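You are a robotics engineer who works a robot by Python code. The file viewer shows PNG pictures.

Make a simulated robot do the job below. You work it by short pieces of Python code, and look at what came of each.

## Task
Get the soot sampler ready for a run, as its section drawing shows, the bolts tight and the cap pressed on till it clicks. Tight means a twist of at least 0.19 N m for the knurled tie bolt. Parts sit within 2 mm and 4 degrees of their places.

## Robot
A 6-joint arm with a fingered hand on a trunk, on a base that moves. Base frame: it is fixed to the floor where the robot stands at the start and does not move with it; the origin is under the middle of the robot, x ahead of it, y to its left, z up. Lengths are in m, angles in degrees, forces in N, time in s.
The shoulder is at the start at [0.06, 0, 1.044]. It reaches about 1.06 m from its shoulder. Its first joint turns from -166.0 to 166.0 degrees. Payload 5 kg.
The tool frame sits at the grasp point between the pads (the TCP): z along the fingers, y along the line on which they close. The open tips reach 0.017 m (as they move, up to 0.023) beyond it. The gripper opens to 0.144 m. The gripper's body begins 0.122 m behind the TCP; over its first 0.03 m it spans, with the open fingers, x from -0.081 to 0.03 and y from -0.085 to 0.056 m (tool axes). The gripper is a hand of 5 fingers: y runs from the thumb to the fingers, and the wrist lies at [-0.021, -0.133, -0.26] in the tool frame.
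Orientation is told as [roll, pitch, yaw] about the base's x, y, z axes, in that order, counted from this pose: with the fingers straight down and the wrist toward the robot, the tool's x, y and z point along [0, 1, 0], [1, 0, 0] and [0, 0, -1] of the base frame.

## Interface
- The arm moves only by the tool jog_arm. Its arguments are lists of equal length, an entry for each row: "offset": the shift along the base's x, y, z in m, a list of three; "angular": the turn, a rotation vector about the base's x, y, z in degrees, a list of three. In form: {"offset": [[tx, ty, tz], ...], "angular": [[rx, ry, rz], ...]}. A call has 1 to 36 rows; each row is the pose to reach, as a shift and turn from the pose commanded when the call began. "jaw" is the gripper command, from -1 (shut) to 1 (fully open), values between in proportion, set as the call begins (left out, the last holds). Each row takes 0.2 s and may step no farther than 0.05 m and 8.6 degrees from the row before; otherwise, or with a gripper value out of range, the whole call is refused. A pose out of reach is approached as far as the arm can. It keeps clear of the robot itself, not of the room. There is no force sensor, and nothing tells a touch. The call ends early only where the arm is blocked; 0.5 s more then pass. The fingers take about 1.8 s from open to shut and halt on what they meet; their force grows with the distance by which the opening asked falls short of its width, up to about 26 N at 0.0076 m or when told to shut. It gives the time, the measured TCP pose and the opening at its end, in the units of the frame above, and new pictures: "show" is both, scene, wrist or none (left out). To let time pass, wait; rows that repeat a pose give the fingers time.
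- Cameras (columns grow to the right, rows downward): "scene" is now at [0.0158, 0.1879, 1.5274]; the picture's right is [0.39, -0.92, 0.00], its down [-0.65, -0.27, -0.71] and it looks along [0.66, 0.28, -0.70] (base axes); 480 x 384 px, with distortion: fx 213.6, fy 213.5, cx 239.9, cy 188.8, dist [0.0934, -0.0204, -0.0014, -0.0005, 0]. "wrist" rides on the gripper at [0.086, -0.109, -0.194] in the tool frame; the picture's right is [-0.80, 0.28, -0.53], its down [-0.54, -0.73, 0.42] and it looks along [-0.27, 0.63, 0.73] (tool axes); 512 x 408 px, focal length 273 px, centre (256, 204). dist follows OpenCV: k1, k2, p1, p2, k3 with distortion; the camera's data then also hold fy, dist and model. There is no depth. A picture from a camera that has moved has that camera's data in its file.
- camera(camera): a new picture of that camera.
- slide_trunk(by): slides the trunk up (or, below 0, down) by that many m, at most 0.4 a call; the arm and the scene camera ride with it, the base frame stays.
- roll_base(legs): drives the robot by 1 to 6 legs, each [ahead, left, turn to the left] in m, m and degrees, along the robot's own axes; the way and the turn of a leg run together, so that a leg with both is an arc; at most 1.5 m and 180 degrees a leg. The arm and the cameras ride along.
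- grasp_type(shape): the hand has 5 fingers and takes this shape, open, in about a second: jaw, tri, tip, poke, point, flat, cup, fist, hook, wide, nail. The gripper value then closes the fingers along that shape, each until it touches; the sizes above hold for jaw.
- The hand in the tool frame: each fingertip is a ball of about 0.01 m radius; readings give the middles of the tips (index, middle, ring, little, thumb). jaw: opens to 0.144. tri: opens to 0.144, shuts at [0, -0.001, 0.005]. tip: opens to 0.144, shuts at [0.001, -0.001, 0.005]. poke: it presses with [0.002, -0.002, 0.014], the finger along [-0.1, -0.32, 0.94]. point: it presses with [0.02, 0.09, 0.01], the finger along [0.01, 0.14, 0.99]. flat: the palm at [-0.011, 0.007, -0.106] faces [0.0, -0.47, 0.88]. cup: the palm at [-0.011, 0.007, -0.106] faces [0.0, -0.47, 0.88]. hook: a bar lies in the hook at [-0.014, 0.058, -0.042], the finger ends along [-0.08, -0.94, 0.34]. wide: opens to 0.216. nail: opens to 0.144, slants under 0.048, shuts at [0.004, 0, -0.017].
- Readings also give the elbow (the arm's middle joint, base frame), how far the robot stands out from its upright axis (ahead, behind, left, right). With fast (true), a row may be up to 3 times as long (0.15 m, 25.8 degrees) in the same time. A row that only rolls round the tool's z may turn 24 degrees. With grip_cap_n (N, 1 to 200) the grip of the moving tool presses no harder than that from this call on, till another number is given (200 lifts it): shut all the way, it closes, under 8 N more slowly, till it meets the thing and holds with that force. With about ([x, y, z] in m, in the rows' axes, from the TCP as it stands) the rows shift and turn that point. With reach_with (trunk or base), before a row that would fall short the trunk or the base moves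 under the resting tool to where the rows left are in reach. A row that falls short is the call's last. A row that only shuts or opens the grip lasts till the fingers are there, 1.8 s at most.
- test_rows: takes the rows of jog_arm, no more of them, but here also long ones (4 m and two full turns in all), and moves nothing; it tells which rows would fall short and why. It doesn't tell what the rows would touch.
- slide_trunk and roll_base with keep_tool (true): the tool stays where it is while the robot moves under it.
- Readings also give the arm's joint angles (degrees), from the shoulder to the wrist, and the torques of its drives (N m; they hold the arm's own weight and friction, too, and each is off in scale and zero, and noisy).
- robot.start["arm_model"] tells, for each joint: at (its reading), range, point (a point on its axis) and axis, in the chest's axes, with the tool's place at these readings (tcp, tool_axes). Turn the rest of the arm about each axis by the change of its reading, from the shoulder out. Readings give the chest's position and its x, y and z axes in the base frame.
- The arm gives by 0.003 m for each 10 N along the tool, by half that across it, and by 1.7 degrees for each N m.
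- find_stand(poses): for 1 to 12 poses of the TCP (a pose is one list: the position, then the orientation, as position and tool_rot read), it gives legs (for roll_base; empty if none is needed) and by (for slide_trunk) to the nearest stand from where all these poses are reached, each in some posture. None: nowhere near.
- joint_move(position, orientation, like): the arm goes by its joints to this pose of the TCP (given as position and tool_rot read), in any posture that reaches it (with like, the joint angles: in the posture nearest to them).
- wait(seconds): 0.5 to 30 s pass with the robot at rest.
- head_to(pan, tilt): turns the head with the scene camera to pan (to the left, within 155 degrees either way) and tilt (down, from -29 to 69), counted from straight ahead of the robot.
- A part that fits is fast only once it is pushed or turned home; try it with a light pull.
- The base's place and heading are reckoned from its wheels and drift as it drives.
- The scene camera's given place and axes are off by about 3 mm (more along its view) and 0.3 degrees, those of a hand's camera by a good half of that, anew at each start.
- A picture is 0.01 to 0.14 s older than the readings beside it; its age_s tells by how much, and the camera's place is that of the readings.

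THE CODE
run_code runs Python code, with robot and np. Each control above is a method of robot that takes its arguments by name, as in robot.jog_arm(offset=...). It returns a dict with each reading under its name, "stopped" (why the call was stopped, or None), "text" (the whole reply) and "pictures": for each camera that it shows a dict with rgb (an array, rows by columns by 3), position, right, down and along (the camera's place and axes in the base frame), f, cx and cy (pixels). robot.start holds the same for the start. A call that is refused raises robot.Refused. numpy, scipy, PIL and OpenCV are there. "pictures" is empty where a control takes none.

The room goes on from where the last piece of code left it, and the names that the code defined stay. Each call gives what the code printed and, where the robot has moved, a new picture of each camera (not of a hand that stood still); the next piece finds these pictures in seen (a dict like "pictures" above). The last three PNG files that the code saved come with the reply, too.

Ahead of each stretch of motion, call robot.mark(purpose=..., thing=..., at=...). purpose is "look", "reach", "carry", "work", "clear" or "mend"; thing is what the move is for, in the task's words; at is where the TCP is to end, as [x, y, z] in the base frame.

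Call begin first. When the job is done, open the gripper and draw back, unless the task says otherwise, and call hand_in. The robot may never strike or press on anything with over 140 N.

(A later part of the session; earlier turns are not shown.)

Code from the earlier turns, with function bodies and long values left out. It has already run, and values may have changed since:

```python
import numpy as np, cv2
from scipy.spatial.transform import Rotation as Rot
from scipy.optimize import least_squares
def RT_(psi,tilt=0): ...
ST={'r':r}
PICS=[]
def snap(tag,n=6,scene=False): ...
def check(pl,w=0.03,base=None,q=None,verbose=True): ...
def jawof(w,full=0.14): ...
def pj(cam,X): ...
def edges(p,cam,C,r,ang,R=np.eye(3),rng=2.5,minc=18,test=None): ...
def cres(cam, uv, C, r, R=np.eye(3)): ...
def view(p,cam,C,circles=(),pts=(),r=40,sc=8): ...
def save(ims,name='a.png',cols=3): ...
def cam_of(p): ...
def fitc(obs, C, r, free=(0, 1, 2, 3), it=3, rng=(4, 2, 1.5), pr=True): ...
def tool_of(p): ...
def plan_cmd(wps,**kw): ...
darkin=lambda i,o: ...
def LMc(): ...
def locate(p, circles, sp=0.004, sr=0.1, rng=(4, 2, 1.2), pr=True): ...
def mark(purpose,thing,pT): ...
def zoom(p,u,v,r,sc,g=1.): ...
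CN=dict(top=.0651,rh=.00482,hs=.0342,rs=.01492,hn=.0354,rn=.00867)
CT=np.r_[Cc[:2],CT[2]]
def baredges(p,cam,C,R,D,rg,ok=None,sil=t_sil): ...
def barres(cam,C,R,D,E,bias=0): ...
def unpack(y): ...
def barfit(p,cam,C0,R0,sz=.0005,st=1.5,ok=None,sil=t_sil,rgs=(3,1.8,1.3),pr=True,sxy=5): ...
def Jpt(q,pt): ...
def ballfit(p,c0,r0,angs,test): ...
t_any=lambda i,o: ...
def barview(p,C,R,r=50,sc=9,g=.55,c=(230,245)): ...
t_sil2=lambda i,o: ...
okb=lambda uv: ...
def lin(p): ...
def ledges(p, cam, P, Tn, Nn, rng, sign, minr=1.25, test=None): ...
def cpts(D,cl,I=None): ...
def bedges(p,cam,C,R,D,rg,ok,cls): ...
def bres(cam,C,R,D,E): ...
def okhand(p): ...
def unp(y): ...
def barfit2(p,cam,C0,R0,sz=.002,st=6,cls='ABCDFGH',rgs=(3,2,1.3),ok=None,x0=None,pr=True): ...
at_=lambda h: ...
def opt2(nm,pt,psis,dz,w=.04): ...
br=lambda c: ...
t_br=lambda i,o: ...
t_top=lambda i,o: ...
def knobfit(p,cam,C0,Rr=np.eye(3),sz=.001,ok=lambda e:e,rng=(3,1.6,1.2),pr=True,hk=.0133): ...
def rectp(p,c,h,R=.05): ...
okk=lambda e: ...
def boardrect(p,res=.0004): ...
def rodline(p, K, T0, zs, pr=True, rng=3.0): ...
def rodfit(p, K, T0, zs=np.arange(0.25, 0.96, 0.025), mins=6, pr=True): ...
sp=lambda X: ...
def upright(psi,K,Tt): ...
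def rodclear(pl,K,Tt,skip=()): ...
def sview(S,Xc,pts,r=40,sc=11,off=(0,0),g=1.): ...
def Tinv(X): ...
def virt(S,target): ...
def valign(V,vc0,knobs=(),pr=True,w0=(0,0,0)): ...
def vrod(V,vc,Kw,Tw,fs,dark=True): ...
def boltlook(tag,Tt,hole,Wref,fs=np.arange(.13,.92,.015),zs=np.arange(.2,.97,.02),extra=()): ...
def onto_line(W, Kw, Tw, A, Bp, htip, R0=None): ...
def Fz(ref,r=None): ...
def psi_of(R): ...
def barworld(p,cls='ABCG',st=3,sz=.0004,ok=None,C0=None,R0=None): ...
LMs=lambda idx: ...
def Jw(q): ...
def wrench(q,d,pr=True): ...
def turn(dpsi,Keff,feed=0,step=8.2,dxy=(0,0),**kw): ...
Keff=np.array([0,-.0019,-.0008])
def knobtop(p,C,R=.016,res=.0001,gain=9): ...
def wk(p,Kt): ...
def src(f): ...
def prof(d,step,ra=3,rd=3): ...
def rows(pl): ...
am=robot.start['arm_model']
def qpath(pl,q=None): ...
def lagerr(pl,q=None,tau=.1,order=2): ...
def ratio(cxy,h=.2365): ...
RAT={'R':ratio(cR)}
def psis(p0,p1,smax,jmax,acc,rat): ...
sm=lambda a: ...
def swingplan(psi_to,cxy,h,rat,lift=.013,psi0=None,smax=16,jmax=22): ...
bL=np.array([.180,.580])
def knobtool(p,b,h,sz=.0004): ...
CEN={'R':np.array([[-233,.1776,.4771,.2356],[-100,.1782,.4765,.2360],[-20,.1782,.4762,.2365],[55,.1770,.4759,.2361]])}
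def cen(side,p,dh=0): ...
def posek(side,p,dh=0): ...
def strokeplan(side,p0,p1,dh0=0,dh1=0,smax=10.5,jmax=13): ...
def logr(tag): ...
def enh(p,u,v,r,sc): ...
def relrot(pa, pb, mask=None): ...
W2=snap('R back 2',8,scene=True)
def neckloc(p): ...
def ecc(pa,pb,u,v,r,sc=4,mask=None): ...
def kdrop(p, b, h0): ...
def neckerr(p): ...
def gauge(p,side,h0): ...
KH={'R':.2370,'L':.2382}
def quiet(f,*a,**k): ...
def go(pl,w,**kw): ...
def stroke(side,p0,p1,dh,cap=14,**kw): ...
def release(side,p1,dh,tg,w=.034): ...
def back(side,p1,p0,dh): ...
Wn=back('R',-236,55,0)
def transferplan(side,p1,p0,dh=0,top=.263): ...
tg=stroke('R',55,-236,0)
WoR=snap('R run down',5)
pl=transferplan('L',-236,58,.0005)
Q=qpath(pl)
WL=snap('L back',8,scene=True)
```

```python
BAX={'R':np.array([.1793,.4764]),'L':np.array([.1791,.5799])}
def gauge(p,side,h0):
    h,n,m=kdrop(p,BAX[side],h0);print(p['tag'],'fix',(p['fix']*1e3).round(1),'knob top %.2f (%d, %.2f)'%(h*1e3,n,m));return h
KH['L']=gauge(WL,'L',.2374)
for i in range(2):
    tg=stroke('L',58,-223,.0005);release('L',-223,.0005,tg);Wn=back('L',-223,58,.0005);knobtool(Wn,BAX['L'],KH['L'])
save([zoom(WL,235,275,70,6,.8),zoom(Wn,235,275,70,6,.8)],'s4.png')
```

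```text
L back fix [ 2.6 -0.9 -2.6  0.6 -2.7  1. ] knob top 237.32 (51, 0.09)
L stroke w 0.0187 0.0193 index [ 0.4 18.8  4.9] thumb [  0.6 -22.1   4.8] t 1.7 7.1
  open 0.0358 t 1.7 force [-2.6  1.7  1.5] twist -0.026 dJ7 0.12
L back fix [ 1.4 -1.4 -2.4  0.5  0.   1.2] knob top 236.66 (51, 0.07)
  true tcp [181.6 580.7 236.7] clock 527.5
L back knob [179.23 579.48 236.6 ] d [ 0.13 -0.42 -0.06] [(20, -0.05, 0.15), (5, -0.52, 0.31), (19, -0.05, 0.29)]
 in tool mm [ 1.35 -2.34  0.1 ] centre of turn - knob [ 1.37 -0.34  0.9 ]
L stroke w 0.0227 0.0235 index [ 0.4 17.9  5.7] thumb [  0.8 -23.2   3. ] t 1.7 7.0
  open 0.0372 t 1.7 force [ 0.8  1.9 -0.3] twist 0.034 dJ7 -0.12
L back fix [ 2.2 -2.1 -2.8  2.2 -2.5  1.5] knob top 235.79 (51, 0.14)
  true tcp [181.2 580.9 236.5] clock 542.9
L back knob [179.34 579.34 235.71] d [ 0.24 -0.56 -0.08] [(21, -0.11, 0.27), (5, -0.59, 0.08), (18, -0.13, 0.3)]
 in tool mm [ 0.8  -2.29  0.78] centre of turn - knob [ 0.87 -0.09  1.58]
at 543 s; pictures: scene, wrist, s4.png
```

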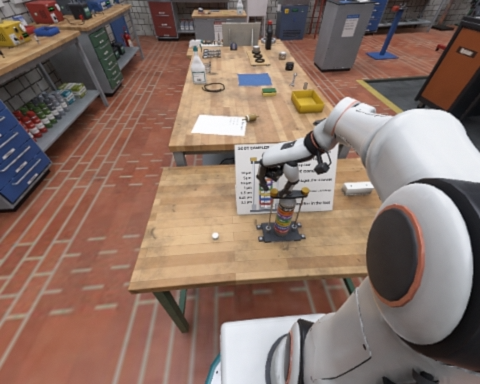

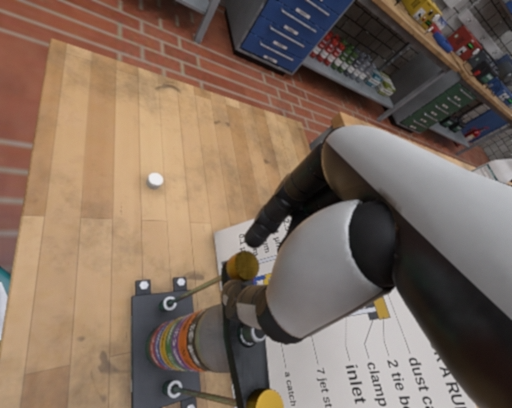

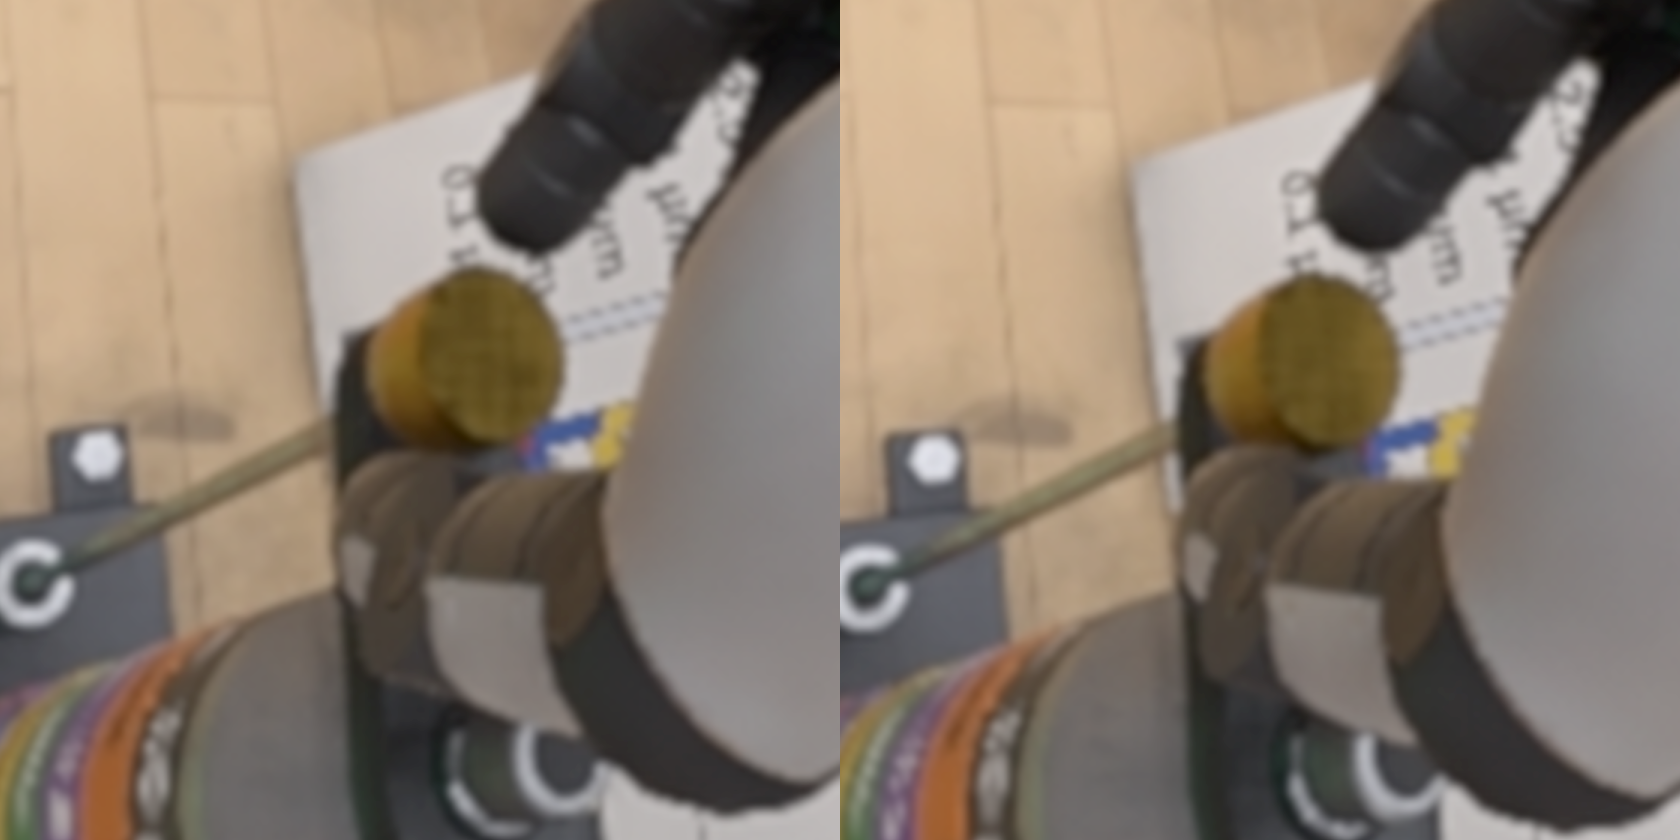

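```python
for i in range(3):
    h0=KH['L'];tg=stroke('L',58,-223,.0005);release('L',-223,.0005,tg);Wp=Wn;Wn=back('L',-223,58,.0005)
    if h0-KH['L']<.0004: print('little advance');break
save([zoom(WL,235,275,70,6,.8),zoom(Wn,235,275,70,6,.8)],'s5.png')
```

```text
L stroke w 0.0208 0.0203 index [ 1.  19.4  4.4] thumb [  1.4 -22.8   3.9] t 1.7 7.0
  open 0.0352 t 1.7 force [ 1.1  4.6 -2.4] twist -0.031 dJ7 -0.19
L back fix [ 2.1 -0.7 -3.3  0.7 -2.1  1.8] knob top 235.04 (51, 0.19)
  true tcp [181.5 580.9 236.2] clock 558.3
L stroke w 0.0206 0.0199 index [ 1.6 18.6  6.2] thumb [  1.  -21.7   4.2] t 1.7 7.0
  open 0.0344 t 1.7 force [-3.1  0.4  0.7] twist -0.081 dJ7 0.22
L back fix [ 2.3 -1.2 -2.6  0.6 -3.2  1.3] knob top 234.36 (51, 0.20)
  true tcp [182.5 581.5 236.2] clock 573.7
L stroke w 0.022 0.0209 index [ 2.9 16.5  4.8] thumb [  2.9 -19.8   3.6] t 1.7 7.0
  open 0.0381 t 1.6 force [15.1 15.   0.4] twist -0.128 dJ7 -1.06
L back fix [ 2.1 -1.5 -1.5  0.6 -1.1  0.4] knob top 233.97 (51, 0.18)
  true tcp [181.7 581.7 236.8] clock 589.2
little advance
at 589 s; pictures: scene, wrist, s5.png
```

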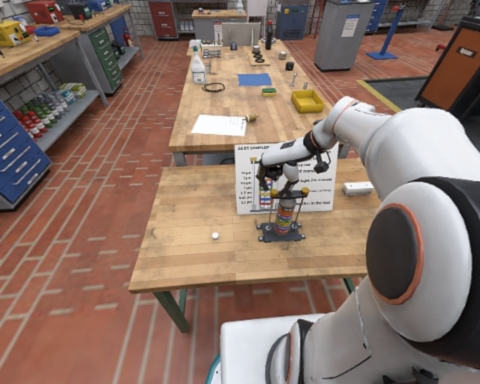

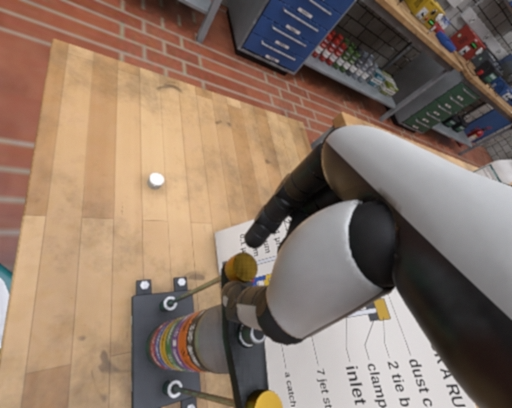

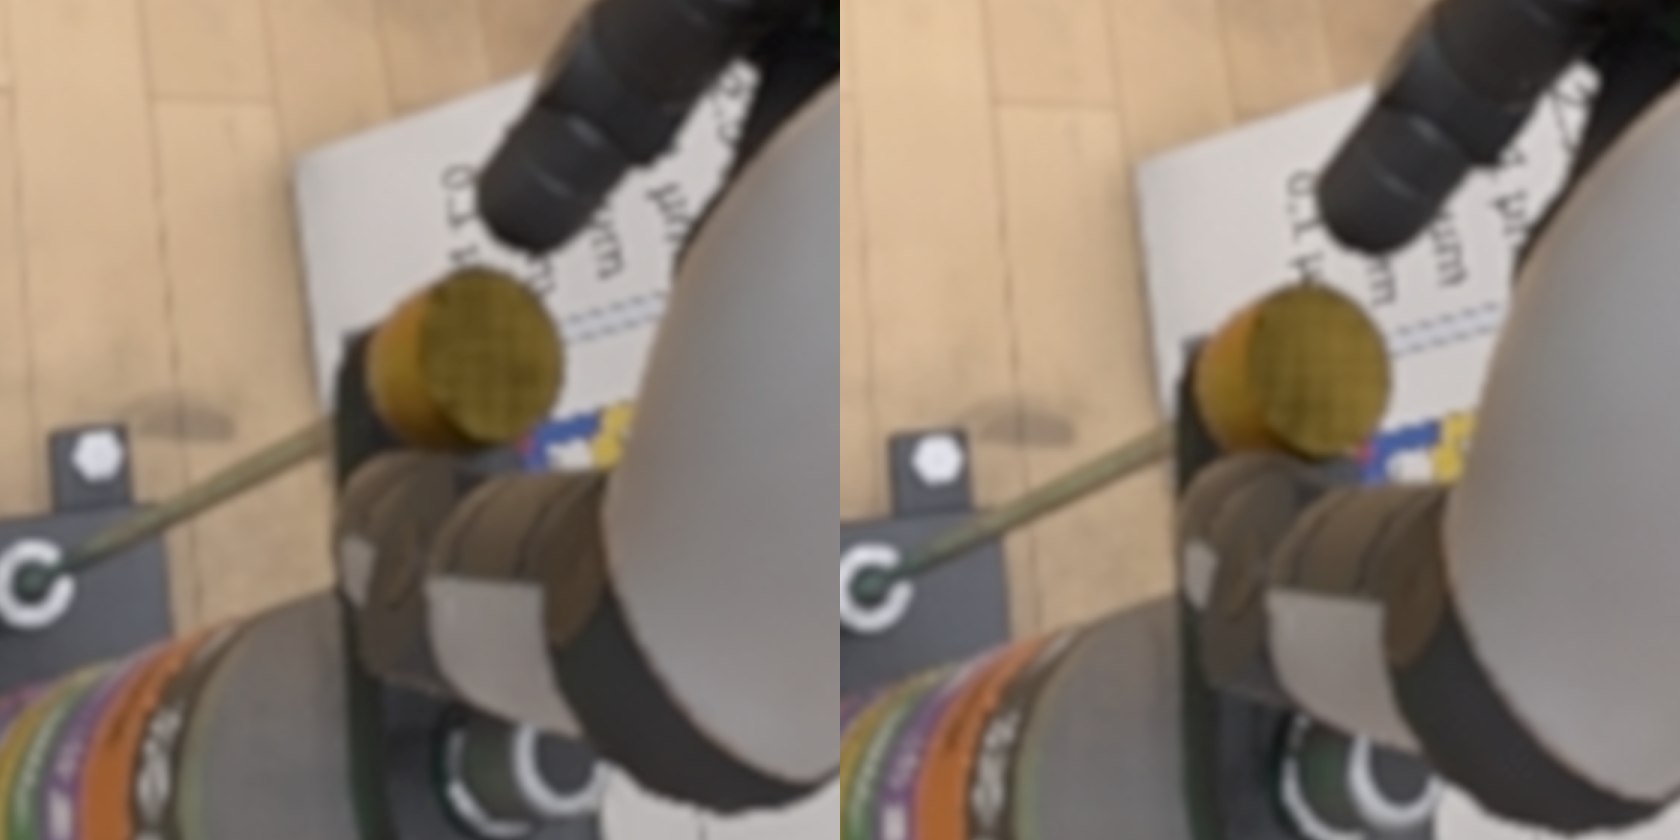

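```python
Le=[p for p in PICS if p['tag']=='L end'];Lb=[p for p in PICS if p['tag']=='L back']
for p in Le: print(p['read']['joint torques'],p['read']['tool_rot'],p['read']['position'],p['read']['grip_width'])
for p in Le[1:]: relrot(Le[0],p)
save([zoom(p,245,262,42,7,.7) for p in(Le[0],Le[-2],Le[-1])]+[zoom(p,245,262,42,7,.7) for p in(Lb[0],Lb[-2],Lb[-1])],'s6.png')
```

```text
[-0.79, -24.34, -0.75, -12.99, 1.57, 2.97, 0.19] [0.3, 0.2, 148.5] [0.4795, 0.5413, 1.0292] 0.0193
[-1.17, -23.57, -0.68, -14.03, 1.72, 2.31, -0.05] [0.1, 0.0, 148.6] [0.4794, 0.5401, 1.0279] 0.0235
[-2.08, -22.59, -0.54, -13.11, 2.42, 2.57, -0.13] [0.1, -0.1, 148.3] [0.4802, 0.5405, 1.0296] 0.0203
[-0.5, -23.6, -0.66, -13.06, 1.18, 2.78, 0.25] [0.3, 0.3, 148.5] [0.4788, 0.5405, 1.0287] 0.0199
[-6.79, -23.79, -0.62, -18.45, 6.31, 2.7, -1.0] [0.8, 0.1, 148.7] [0.4751, 0.5333, 1.0284] 0.0209
rel: tcp moved mm [-0.82  0.69 -0.49] turned deg [0.171 0.035 0.167] 399 mad 0.11
rel: tcp moved mm [-0.93  0.06 -0.04] turned deg [0.227 0.068 0.038] 400 mad 0.11
rel: tcp moved mm [-0.33  0.16  0.32] turned deg [-0.113 -0.033  0.205] 400 mad 0.08
rel: tcp moved mm [-5.54 -5.79 -1.02] turned deg [-0.278  0.424  0.587] 396 mad 0.19
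at 589 s; pictures: s6.png
```

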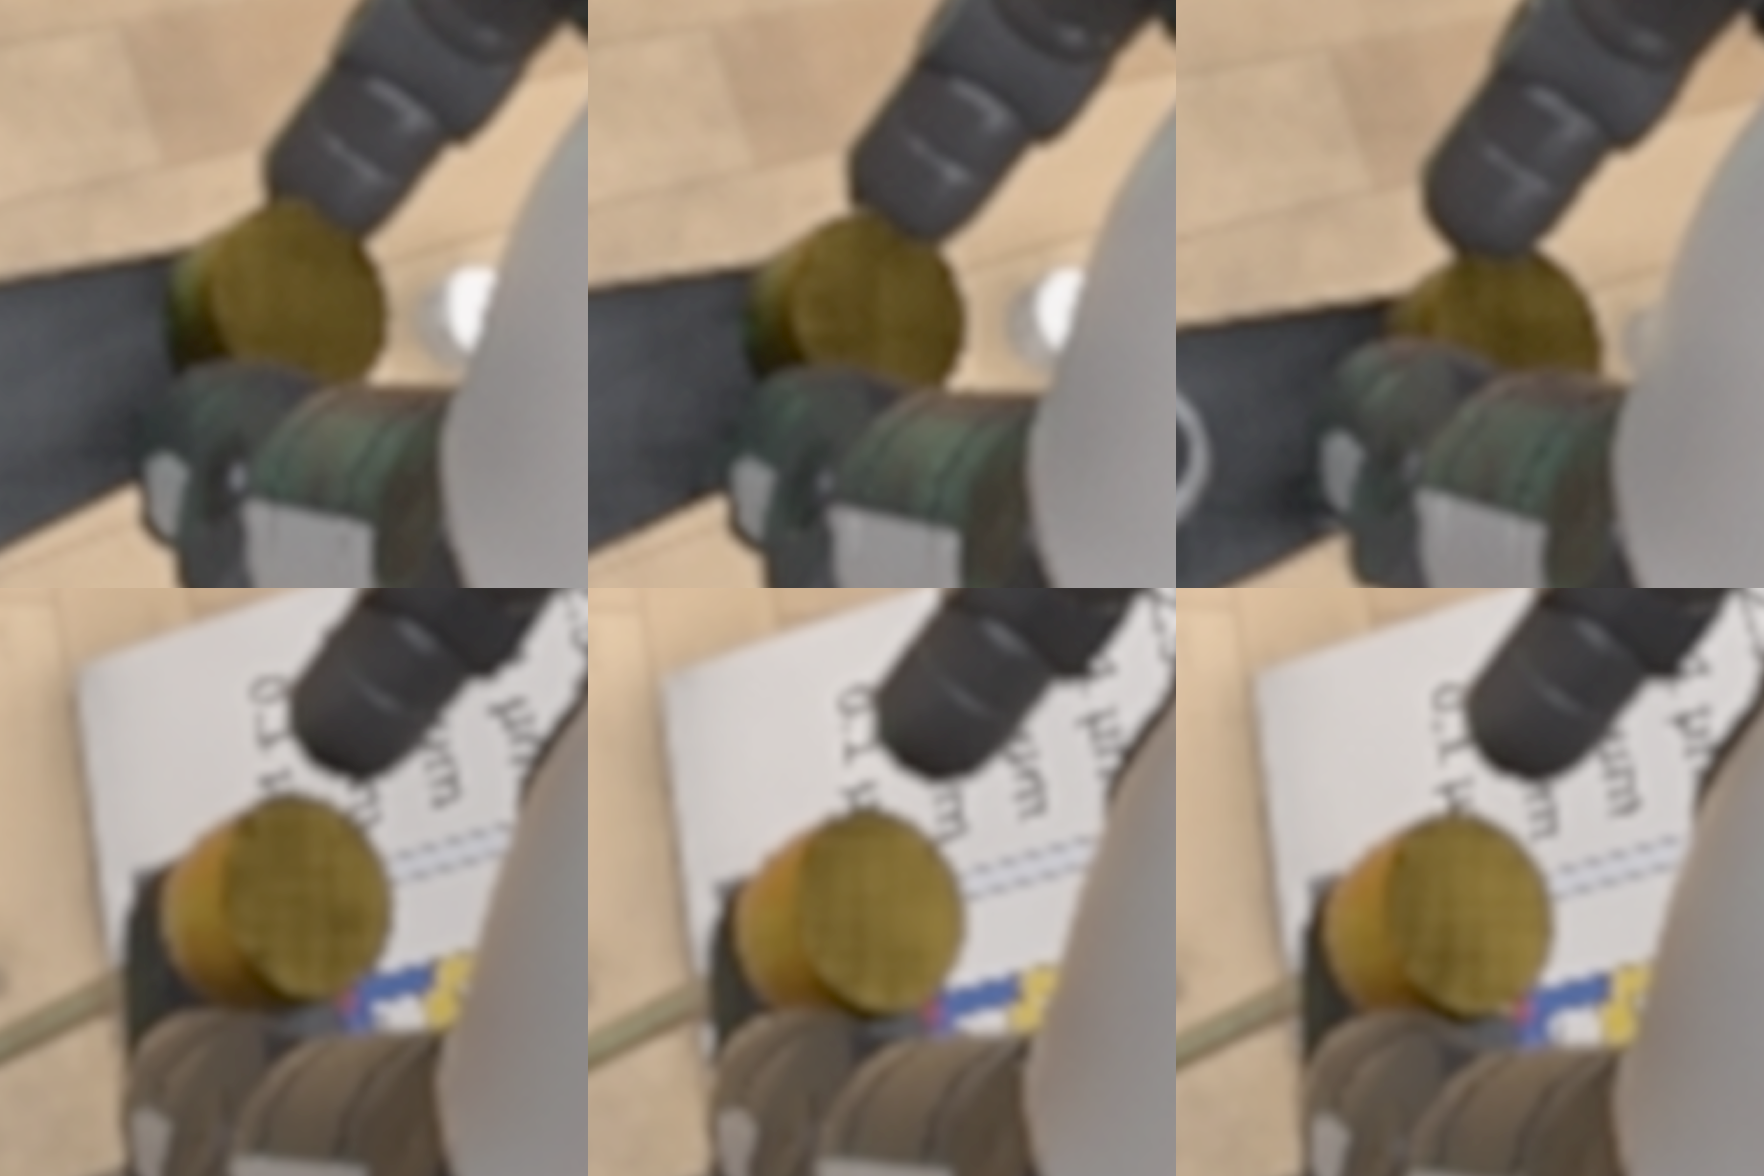

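```python
P=psis(58,24,9,14,4,RAT['L']);n=len(P);pl=(ST['cmd'],[posek('L',p,.0005-.003*sm((i+1-n/3)/(n*2/3))) for i,p in enumerate(P)])
mark('reach','left tie bolt knob',pl[1][-1][0]);go(pl,.034,fast=True);logr('L deep')
Wd=snap('L deep',8,scene=True);neckloc(Wd);print(tool_of(Wd)[0],Wd['fix']*1e3);C,E=knobtool(Wd,BAX['L'],.2340);gauge(Wd,'L',.234)
save([zoom(Wd,245,275,70,6,.7),view(Wd,cam_of(Wd),C,circles=[(C,.0126),(C-[0,0,.014],.0126)],pts=E,r=35,sc=12)],'s7.png')
```

```text
L deep w 0.038 index [ 0.  28.4  5.3] thumb [  0.  -28.9   4. ] tau [0.13, -12.58, -0.38, -17.64, 1.32, -0.8, 0.03]
[0.1825 0.5803 0.2347] [ 1.9653 -1.4108 -0.9545 -1.412   0.1344  0.3948]
L deep knob [179.51 579.92 233.93] d [ 0.41  0.02 -0.07] [(22, -0.14, 0.22), (11, -0.45, 0.26), (16, -0.02, 0.38)]
 in tool mm [ 0.88 -2.93  0.76] centre of turn - knob [ 1.3  -0.39  1.56]
L deep fix [ 2.  -1.4 -1.  -1.4  0.1  0.4] knob top 234.37 (51, 0.19)
at 591 s; pictures: scene, wrist, s7.png
```

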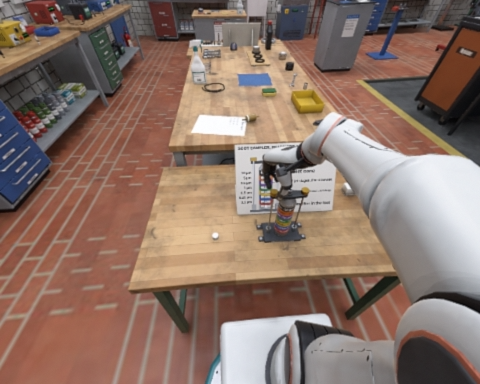

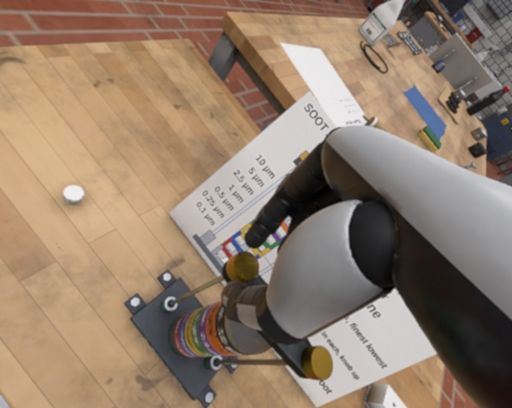

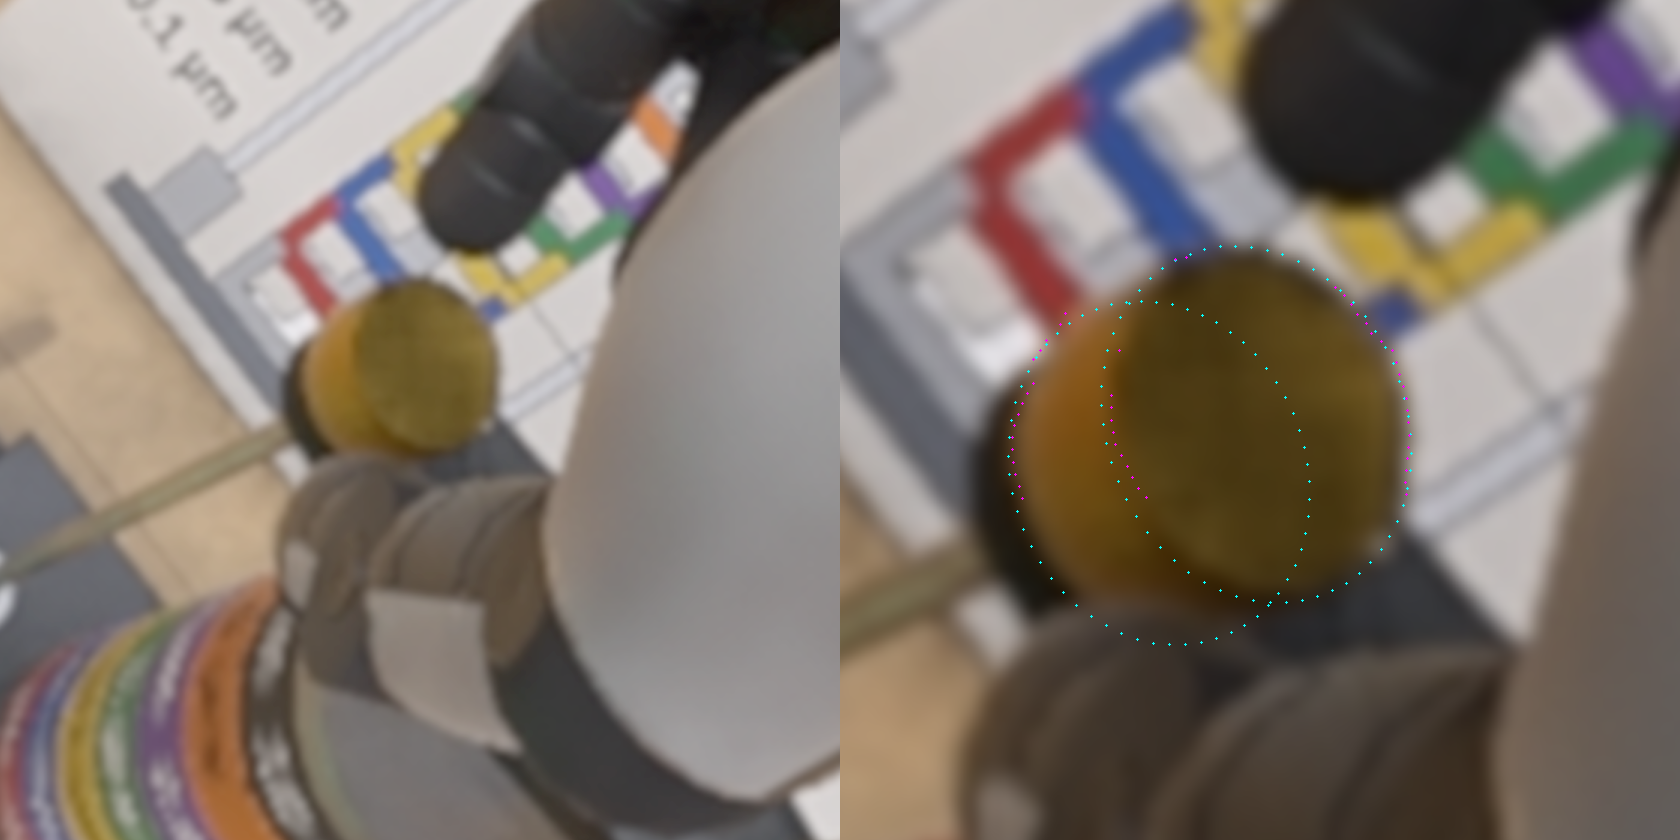

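```python
AXS=np.array(am['axis']);AT=np.array(am['at'])
def frames(q):
    R=np.eye(3);Z=[];Rs=[]
    for i in range(7):
        Z.append(R@AXS[i]);R=R@Rot.from_rotvec(AXS[i]*np.radians(q[i]-AT[i])).as_matrix();Rs.append(R)
    return Z,Rs
def greg(q,j):
    Z,Rs=frames(q);g=np.array([0,0,1.]);a=np.cross(g,Z[j]);return np.r_[np.concatenate([Rs[k].T@a for k in range(j,7) if k!=2]) if j>0 else [],1]
RD=[p['read'] for p in PICS if 'read' in p and not any(s in p['tag'] for s in('end','grip','turn','press','seat','in b'))]
Qd=np.array([r['joint angles'] for r in RD]);Td=np.array([r['joint torques'] for r in RD]);GM={}
for j in(0,1,3,4,5,6):
    A=np.array([greg(q,j) for q in Qd]);w=np.ones(len(A))
    for it in range(8):
        c=np.linalg.lstsq(np.vstack([A*w[:,None],np.eye(A.shape[1])*1e-3]),np.r_[Td[:,j]*w,np.zeros(A.shape[1])],rcond=None)[0];e=Td[:,j]-A@c;s=1.48*np.median(np.abs(e));w=1/np.sqrt(1+(e/(2*s))**2)
    GM[j]=c;print(j+1,len(A),'sd %.3f'%s,'last',e[-12:].round(2))
def ext(r): q=r['joint angles'];return np.array([r['joint torques'][j]-greg(q,j)@GM[j] if j in GM else 0 for j in range(7)])
for p in [p for p in PICS if p['tag'] in('R2 end','R end','L end','odd grip','R2 gripped','L back','L deep')]:
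    d=ext(p['read']);y=wrench(p['read']['joint angles'],d,pr=False);print(p['tag'],d.round(2),y[:3].round(1),'twist %.3f'%y[5])
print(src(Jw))
```

```text
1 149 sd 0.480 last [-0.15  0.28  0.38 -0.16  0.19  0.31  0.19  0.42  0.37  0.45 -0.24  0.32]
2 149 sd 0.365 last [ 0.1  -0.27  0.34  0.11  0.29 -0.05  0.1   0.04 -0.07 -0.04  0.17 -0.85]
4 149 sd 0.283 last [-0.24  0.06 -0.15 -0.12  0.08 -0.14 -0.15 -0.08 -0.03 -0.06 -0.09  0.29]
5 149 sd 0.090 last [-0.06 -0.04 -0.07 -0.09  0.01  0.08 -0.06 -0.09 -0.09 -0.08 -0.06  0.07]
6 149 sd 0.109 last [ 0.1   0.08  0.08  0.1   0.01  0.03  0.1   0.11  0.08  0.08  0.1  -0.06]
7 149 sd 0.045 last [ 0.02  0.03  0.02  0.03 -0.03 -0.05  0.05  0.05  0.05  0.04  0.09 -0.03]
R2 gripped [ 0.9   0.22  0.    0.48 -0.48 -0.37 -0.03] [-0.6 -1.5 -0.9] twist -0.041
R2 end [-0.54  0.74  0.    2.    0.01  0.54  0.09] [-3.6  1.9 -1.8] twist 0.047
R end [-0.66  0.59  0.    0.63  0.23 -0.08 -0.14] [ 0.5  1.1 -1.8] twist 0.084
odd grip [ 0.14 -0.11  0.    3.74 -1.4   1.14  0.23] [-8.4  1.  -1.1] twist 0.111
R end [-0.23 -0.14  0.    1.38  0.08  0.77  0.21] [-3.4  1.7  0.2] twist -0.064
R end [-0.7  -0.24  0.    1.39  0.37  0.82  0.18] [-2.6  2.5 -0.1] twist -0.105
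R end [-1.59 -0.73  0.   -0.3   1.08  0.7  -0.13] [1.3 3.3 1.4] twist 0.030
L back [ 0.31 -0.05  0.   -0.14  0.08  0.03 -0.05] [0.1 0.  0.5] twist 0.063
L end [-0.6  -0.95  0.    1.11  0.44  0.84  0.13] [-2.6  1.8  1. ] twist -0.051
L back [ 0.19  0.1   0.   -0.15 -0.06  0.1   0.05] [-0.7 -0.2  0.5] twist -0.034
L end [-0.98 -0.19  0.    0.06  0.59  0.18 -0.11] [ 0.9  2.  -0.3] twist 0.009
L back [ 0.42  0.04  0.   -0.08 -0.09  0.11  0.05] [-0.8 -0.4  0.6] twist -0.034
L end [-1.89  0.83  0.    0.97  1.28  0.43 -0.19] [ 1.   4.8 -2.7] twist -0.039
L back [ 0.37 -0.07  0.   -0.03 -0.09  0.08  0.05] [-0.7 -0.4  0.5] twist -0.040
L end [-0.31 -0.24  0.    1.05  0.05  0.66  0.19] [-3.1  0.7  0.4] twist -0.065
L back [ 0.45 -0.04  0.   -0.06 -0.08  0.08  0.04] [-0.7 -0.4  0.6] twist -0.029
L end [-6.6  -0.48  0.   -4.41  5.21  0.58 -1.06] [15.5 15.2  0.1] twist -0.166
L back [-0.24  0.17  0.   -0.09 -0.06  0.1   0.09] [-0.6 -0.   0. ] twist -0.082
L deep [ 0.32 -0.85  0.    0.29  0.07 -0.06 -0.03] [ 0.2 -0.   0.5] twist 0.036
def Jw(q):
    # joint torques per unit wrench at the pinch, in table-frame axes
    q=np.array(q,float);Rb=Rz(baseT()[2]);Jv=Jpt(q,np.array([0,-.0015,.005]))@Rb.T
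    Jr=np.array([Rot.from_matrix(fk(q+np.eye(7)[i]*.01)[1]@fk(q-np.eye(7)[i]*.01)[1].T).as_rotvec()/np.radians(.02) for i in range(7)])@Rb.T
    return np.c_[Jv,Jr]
at 591 s; pictures: none, as the robot has not moved
```

```python
def feel(tag):
    r=ST['r'];d=ext(r);y=wrench(r['joint angles'],d,pr=False);f=np.array(r['fingertips'])*1e3;x,R=tool_of(dict(robot.camera(camera='wrist')['pictures']['wrist'],stand=ST['stand']))
    print(tag,'psi %.1f'%psi_of(ST['cmd'][1]),'w',r['grip_width'],'idx',f[0],'th',f[4],'F tool',(R.T@y[:3]).round(1),'twist %.3f'%y[5],'d',d.round(2),'off tool',(R.T@(x-ST['cmd'][0])*1e3).round(1));return y
def tpose(side,p,dh,dxy): x,R=posek(side,p,dh);return x+[*dxy,0],R
def tturn(side,p0,p1,dh,dxy,step=4.):
    P=psis(p0,p1,step,10,2,RAT[side]);return go((ST['cmd'],[tpose(side,p,dh,dxy) for p in P]),.025)
dxy=np.array([-.0007,-.0003]);dh=-.0028
mark('work','left tie bolt',tpose('L',0,dh,dxy)[0])
go((ST['cmd'],[tpose('L',24,dh,dxy)]*2),.03,jaw=-1,grip_cap_n=200);feel('gripped');Ta=snap('L tight grip',4)
assert .013<ST['r']['grip_width']<.027
tturn('L',24,4,dh,dxy);feel('turned');Tb=snap('L tight turn',4)
save([zoom(p,245,262,42,7,.7) for p in(Wd,Ta,Tb)],'s8.png')
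```

```text
gripped psi 24.0 w 0.0212 idx [ 1.2 17.7  5.3] th [  0.9 -22.    4.3] F tool [ 0.3 -1.3 -1.6] twist -0.021 d [-0.09 -0.8   0.   -0.31 -0.01  0.15  0.03] off tool [ 1.3  1.3 -2.7]
turned psi 4.0 w 0.0195 idx [ 1.2 17.7  5.3] th [ -5.9 -22.1   2.6] F tool [-7.2  1.2  0.5] twist -0.286 d [ 3.44  0.17  0.   -0.66 -1.31 -1.21 -0.15] off tool [ 3.4  1.9 -2.3]
at 594 s; pictures: scene, wrist, s8.png
```

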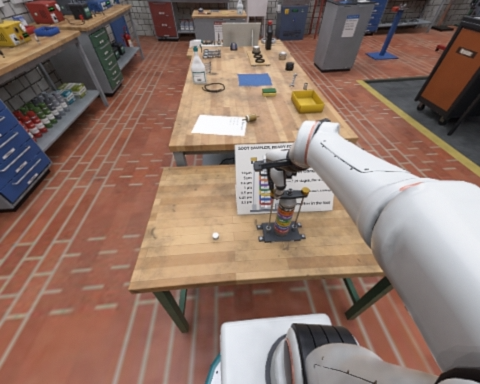

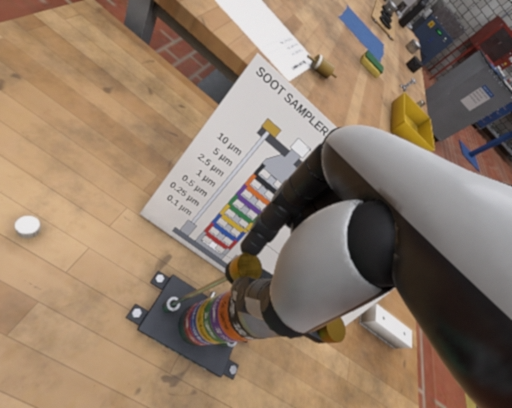

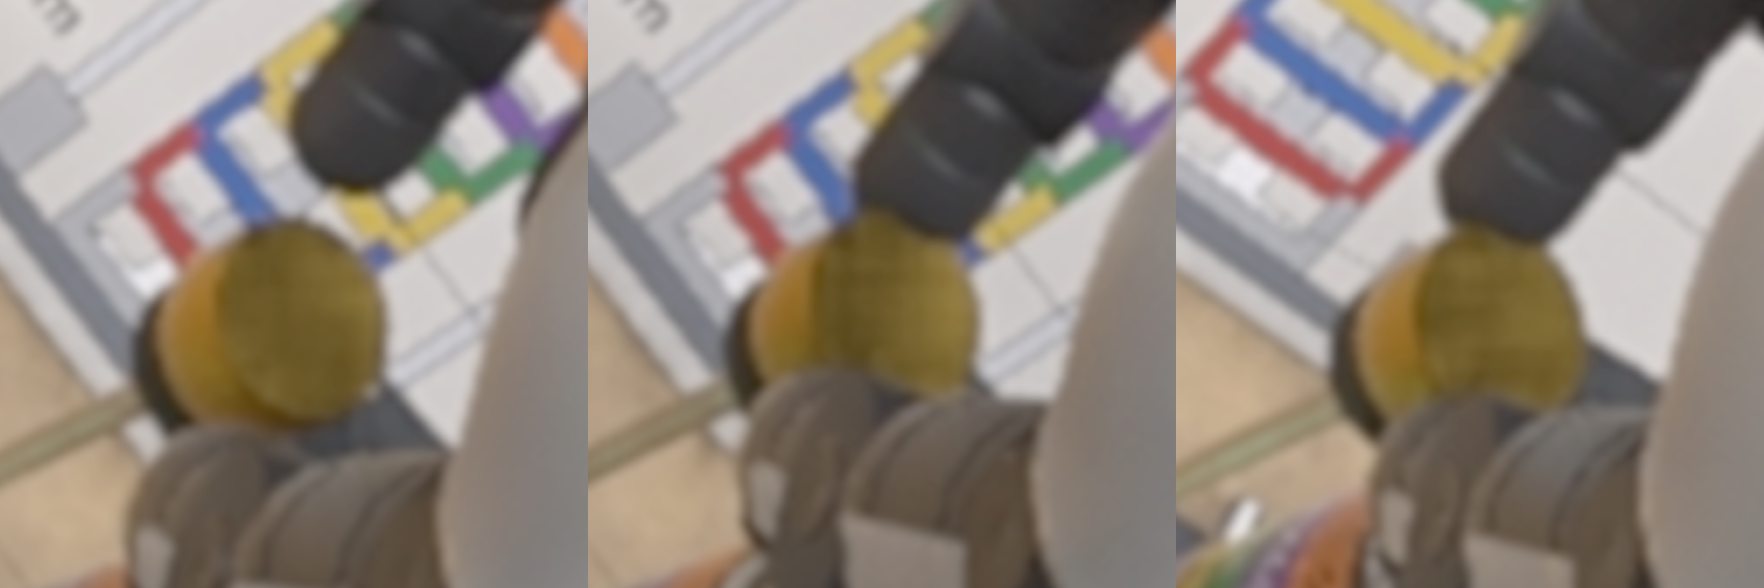

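```python
tturn('L',4,-6,dh,dxy,3);feel('turned more');Tc=snap('L tight turn',4)
save([zoom(p,245,262,42,7,.7) for p in(Ta,Tb,Tc)],'s9.png')
```

```text
turned more psi -6.0 w 0.0194 idx [ 1.6 18.2  5.1] th [ -0.4 -21.9   4. ] F tool [-3.8 -0.3 -1.4] twist -0.399 d [ 1.88 -0.31  0.   -0.78 -0.65 -0.1   0.12] off tool [ 1.9  0.9 -3.3]
at 596 s; pictures: scene, wrist, s9.png
```

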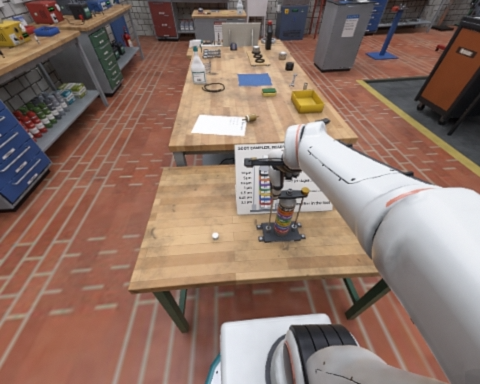

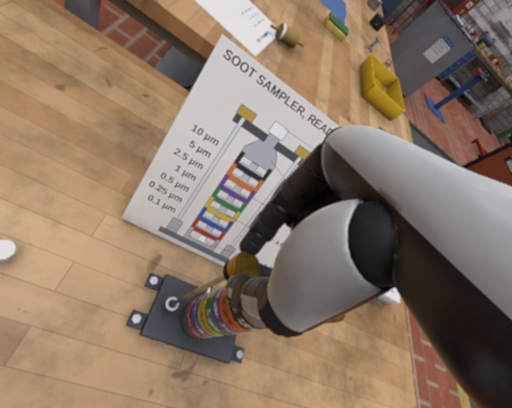

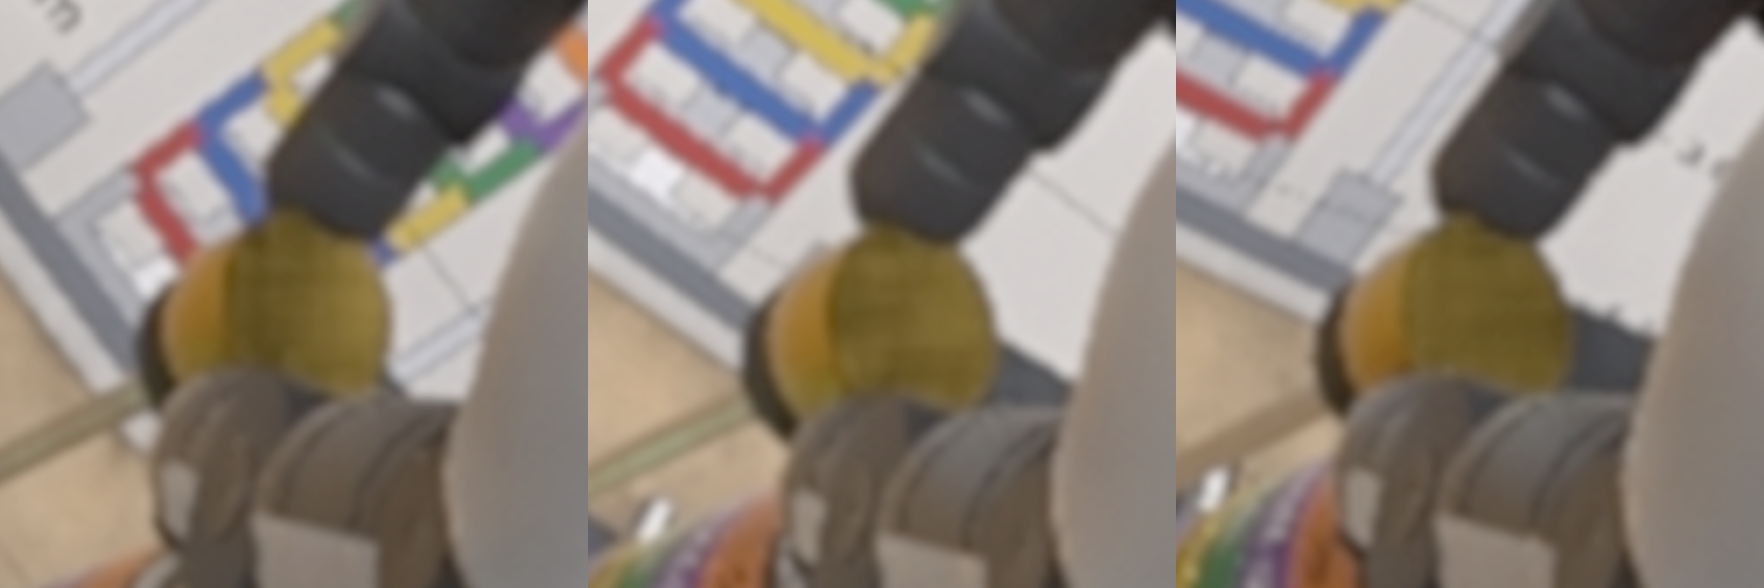

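```python
def fararc(p,C,half=50):
    d=cam_of(p)[0]-C;return np.arctan2(d[1],d[0])+np.radians(np.arange(180-half,180+half+1,2.))
for p in(WoR,Le[0],Le[1],Le[2],Le[3],Tb): 
    try: neckloc(p) if False else (p.pop('fix',None),locate(p,LMc()+[(CT,CN['rh'],darkin,'all',.8)],sp=.003))
    except Exception as e: print(e)
CRk=np.r_[BAX['R'],.2335];CLk=np.r_[BAX['L'],.234]
for p in [Wd,WoR,Lb[0],Lb[-1]]+Le[:4]:
    try: h,n,m=kdrop2=None,0,0
    except: pass
    cam=cam_of(p);e=edges(p,cam,CRk,.0126,fararc(p,CRk),rng=3,minc=10,test=t_br)
    if len(e)>10:
        R_=least_squares(lambda y:cres(cam,e,np.r_[BAX['R'],y[0]*1e-3],.0126),[233.5],loss='cauchy',f_scale=.25);d=cam[0]-CRk;print(p['tag'],'R top %.2f'%R_.x[0],len(e),'from',d.round(2))
C,r_,E=fitc([(p,fararc(p,CRk,75),t_br) for p in(Wd,WoR,Le[0],Le[1])],CRk,.0126,free=(0,1,2),rng=(2.5,1.5,1.2))
ims=[view(p,cam_of(p),C,circles=[(C,.0126),(np.r_[C[:2],.2191],.0126)],pts=[e],r=28,sc=10) for p,(c,e) in zip((Wd,WoR,Le[0]),E)]
save(ims+[zoom(p,*pj(cam_of(p),C)[0],28,10,.6) for p in(Wd,WoR,Le[0])],'t1.png')
```

```text
fix [ 2.22  1.15 -1.54 -0.16 -3.06  0.44] [(66, 0.07), (72, 0.09), (72, 0.08), (33, 0.1)]
fix [ 0.71  1.51 -1.88 -1.38 -1.96  1.02] [(60, 0.07), (37, 0.11), (72, 0.15), (33, 0.75), (72, 0.13), (72, 0.19)]
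fix [ 0.55 -0.05 -1.63 -0.64 -2.4  -0.48] [(60, 0.07), (36, 0.12), (72, 0.18), (26, 0.51), (72, 0.14), (72, 0.19)]
fix [-0.33  1.47 -1.52 -0.6  -5.02  0.4 ] [(64, 0.12), (28, 0.06), (72, 0.17), (34, 0.68), (72, 0.15), (72, 0.22)]
fix [ 0.76  1.23 -1.85 -0.72 -3.44  2.18] [(62, 0.09), (39, 0.21), (72, 0.17), (27, 0.56), (72, 0.16), (72, 0.2)]
fix [ 0.66 -0.94 -1.33 -1.17  1.03  0.75] [(68, 0.13), (30, 0.11), (72, 0.1), (72, 0.09), (72, 0.14)]
L deep R top 234.01 51 from [-0.13  0.14  0.19]
R run down R top 234.48 51 from [-0.01 -0.13  0.2 ]
L back R top 233.62 13 from [-0.13  0.06  0.2 ]
L end R top 235.07 51 from [ 0.02 -0.03  0.2 ]
L end R top 233.56 51 from [ 0.02 -0.03  0.2 ]
L end R top 234.66 51 from [ 0.02 -0.03  0.2 ]
L end R top 235.27 51 from [ 0.02 -0.03  0.2 ]
C [0.1796 0.4767 0.2339] h 243.38 r 12.60 n [76, 74, 76, 76] mad 0.19
at 596 s; pictures: t1.png
```

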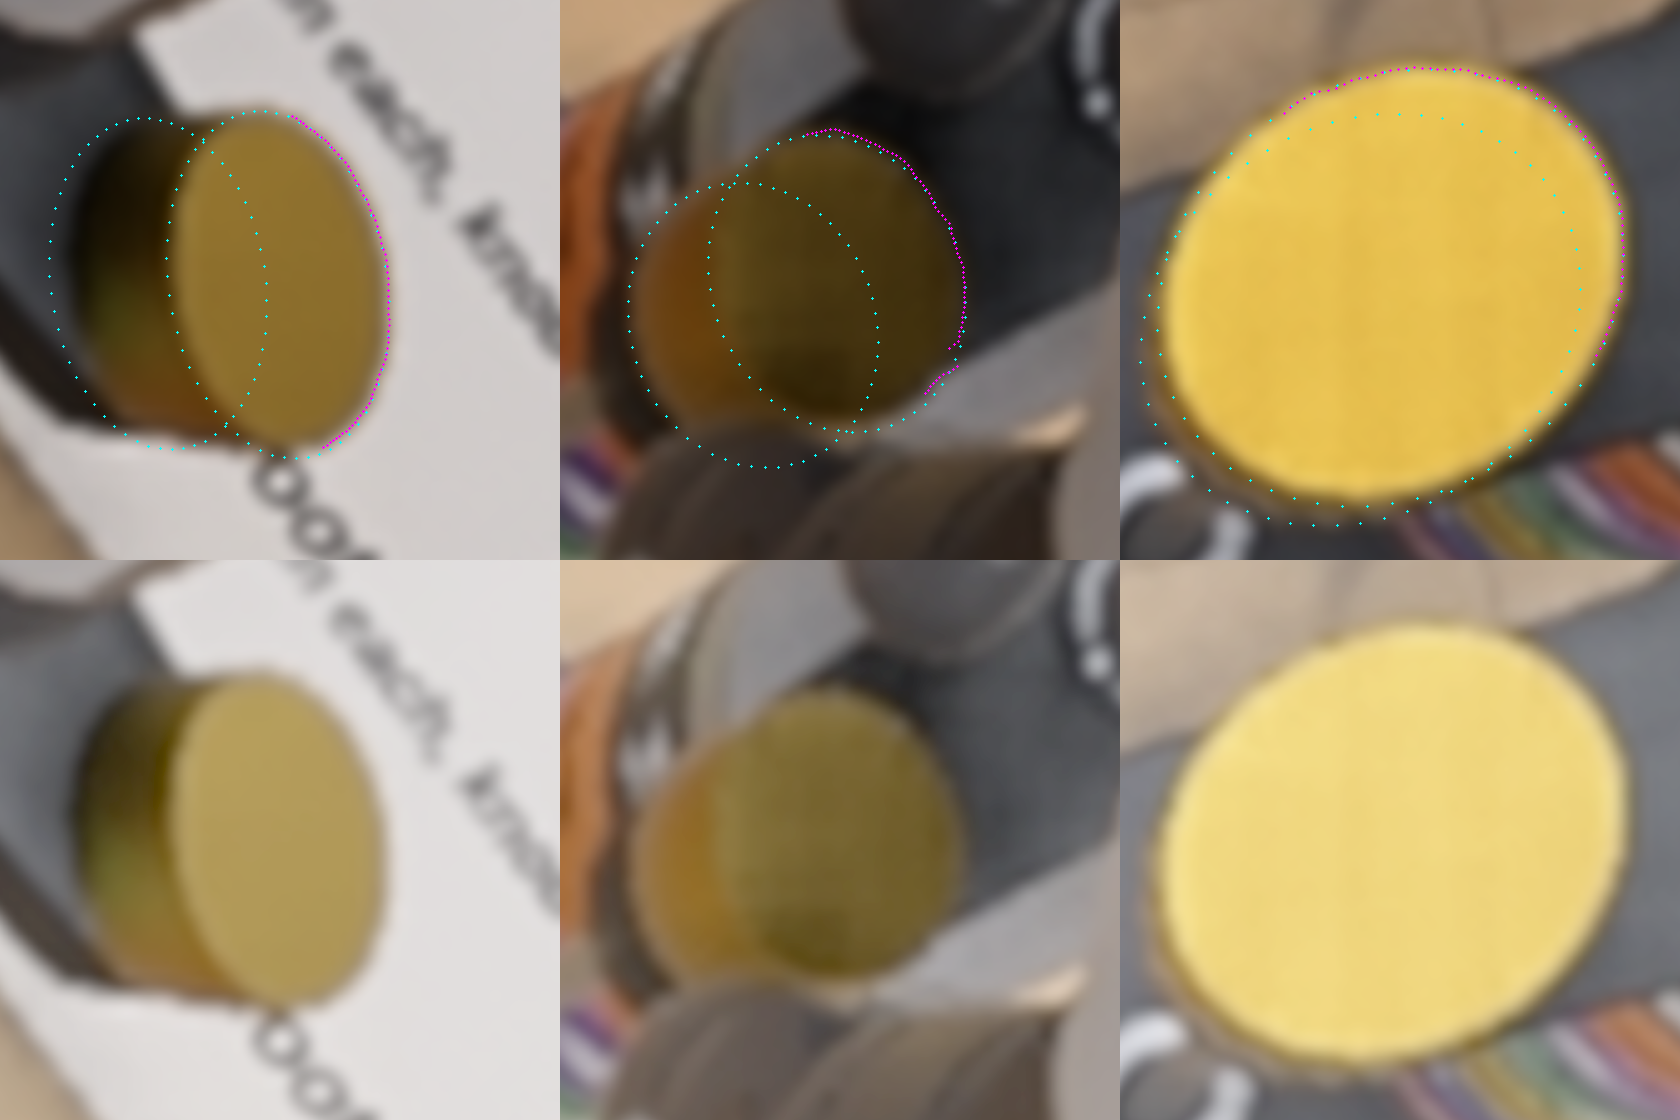

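```python
x0,R0c=ST['cmd'];x1,R1=tpose('R',14,-.0028,(0,0))
mark('clear','left tie bolt knob',x0+[0,0,.03]);go((ST['cmd'],[(x0+[0,0,.0003],R0c)]*2),.03,jaw=jawof(.034));feel('released');To=snap('L tight open',5)
assert ST['r']['grip_width']>.029
pl=plan_cmd([(np.r_[x0[:2],.268],R0c),(np.r_[x1[:2],.268],R1),(x1,R1)],v=.12,blend=.014);print(np.array([p for p,R in pl[1]]).round(4))
mark('reach','right tie bolt knob',x1);go(pl,.034);feel('R deep')
Wd2=snap('R deep',8,scene=True);neckloc(Wd2);print(tool_of(Wd2)[0],Wd2['fix']*1e3);C,E=knobtool(Wd2,BAX['R'],.2338);gauge(Wd2,'R',.234)
save([zoom(To,245,275,70,6,.7),zoom(Wd2,225,245,70,6,.7)],'t2.png')
```

```text
released psi -6.0 w 0.0359 idx [ 0.9 26.5  5.5] th [  0.2 -29.2   3.8] F tool [ 0.  -0.  -0.2] twist 0.001 d [-0.13 -0.42  0.    0.17 -0.   -0.03  0.  ] off tool [-0.4  0.1 -3.3]
[[0.1797 0.5795 0.2452]
 [0.1797 0.5756 0.2649]
 [0.1796 0.5544 0.268 ]
 [0.1796 0.5326 0.268 ]
 [0.1796 0.5108 0.268 ]
 [0.1795 0.489  0.2679]
 [0.1795 0.4766 0.2547]
 [0.1795 0.4765 0.2406]
 [0.1795 0.4765 0.2335]]
R deep psi 14.0 w 0.0358 idx [ 0.9 26.5  5.5] th [  0.2 -29.2   3.8] F tool [-0. -1. -1.] twist -0.048 d [-0.4  -0.94  0.   -0.02 -0.08  0.02  0.03] off tool [-0.2  0.8 -1.7]
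[0.1821 0.4758 0.2345] [ 1.2488 -0.7731 -1.07   -0.7154 -2.353   1.9162]
R deep knob [179.08 476.24 233.7 ] d [-0.22 -0.16 -0.1 ] [(21, -0.1, 0.17), (12, 0.11, 0.29), (18, -0.38, 0.25)]
 in tool mm [ 1.17 -2.83  0.79] centre of turn - knob [ 1.18 -0.91  1.6 ]
R deep fix [ 1.2 -0.8 -1.1 -0.7 -2.4  1.9] knob top 233.52 (51, 0.06)
at 599 s; pictures: scene, wrist, t2.png
```

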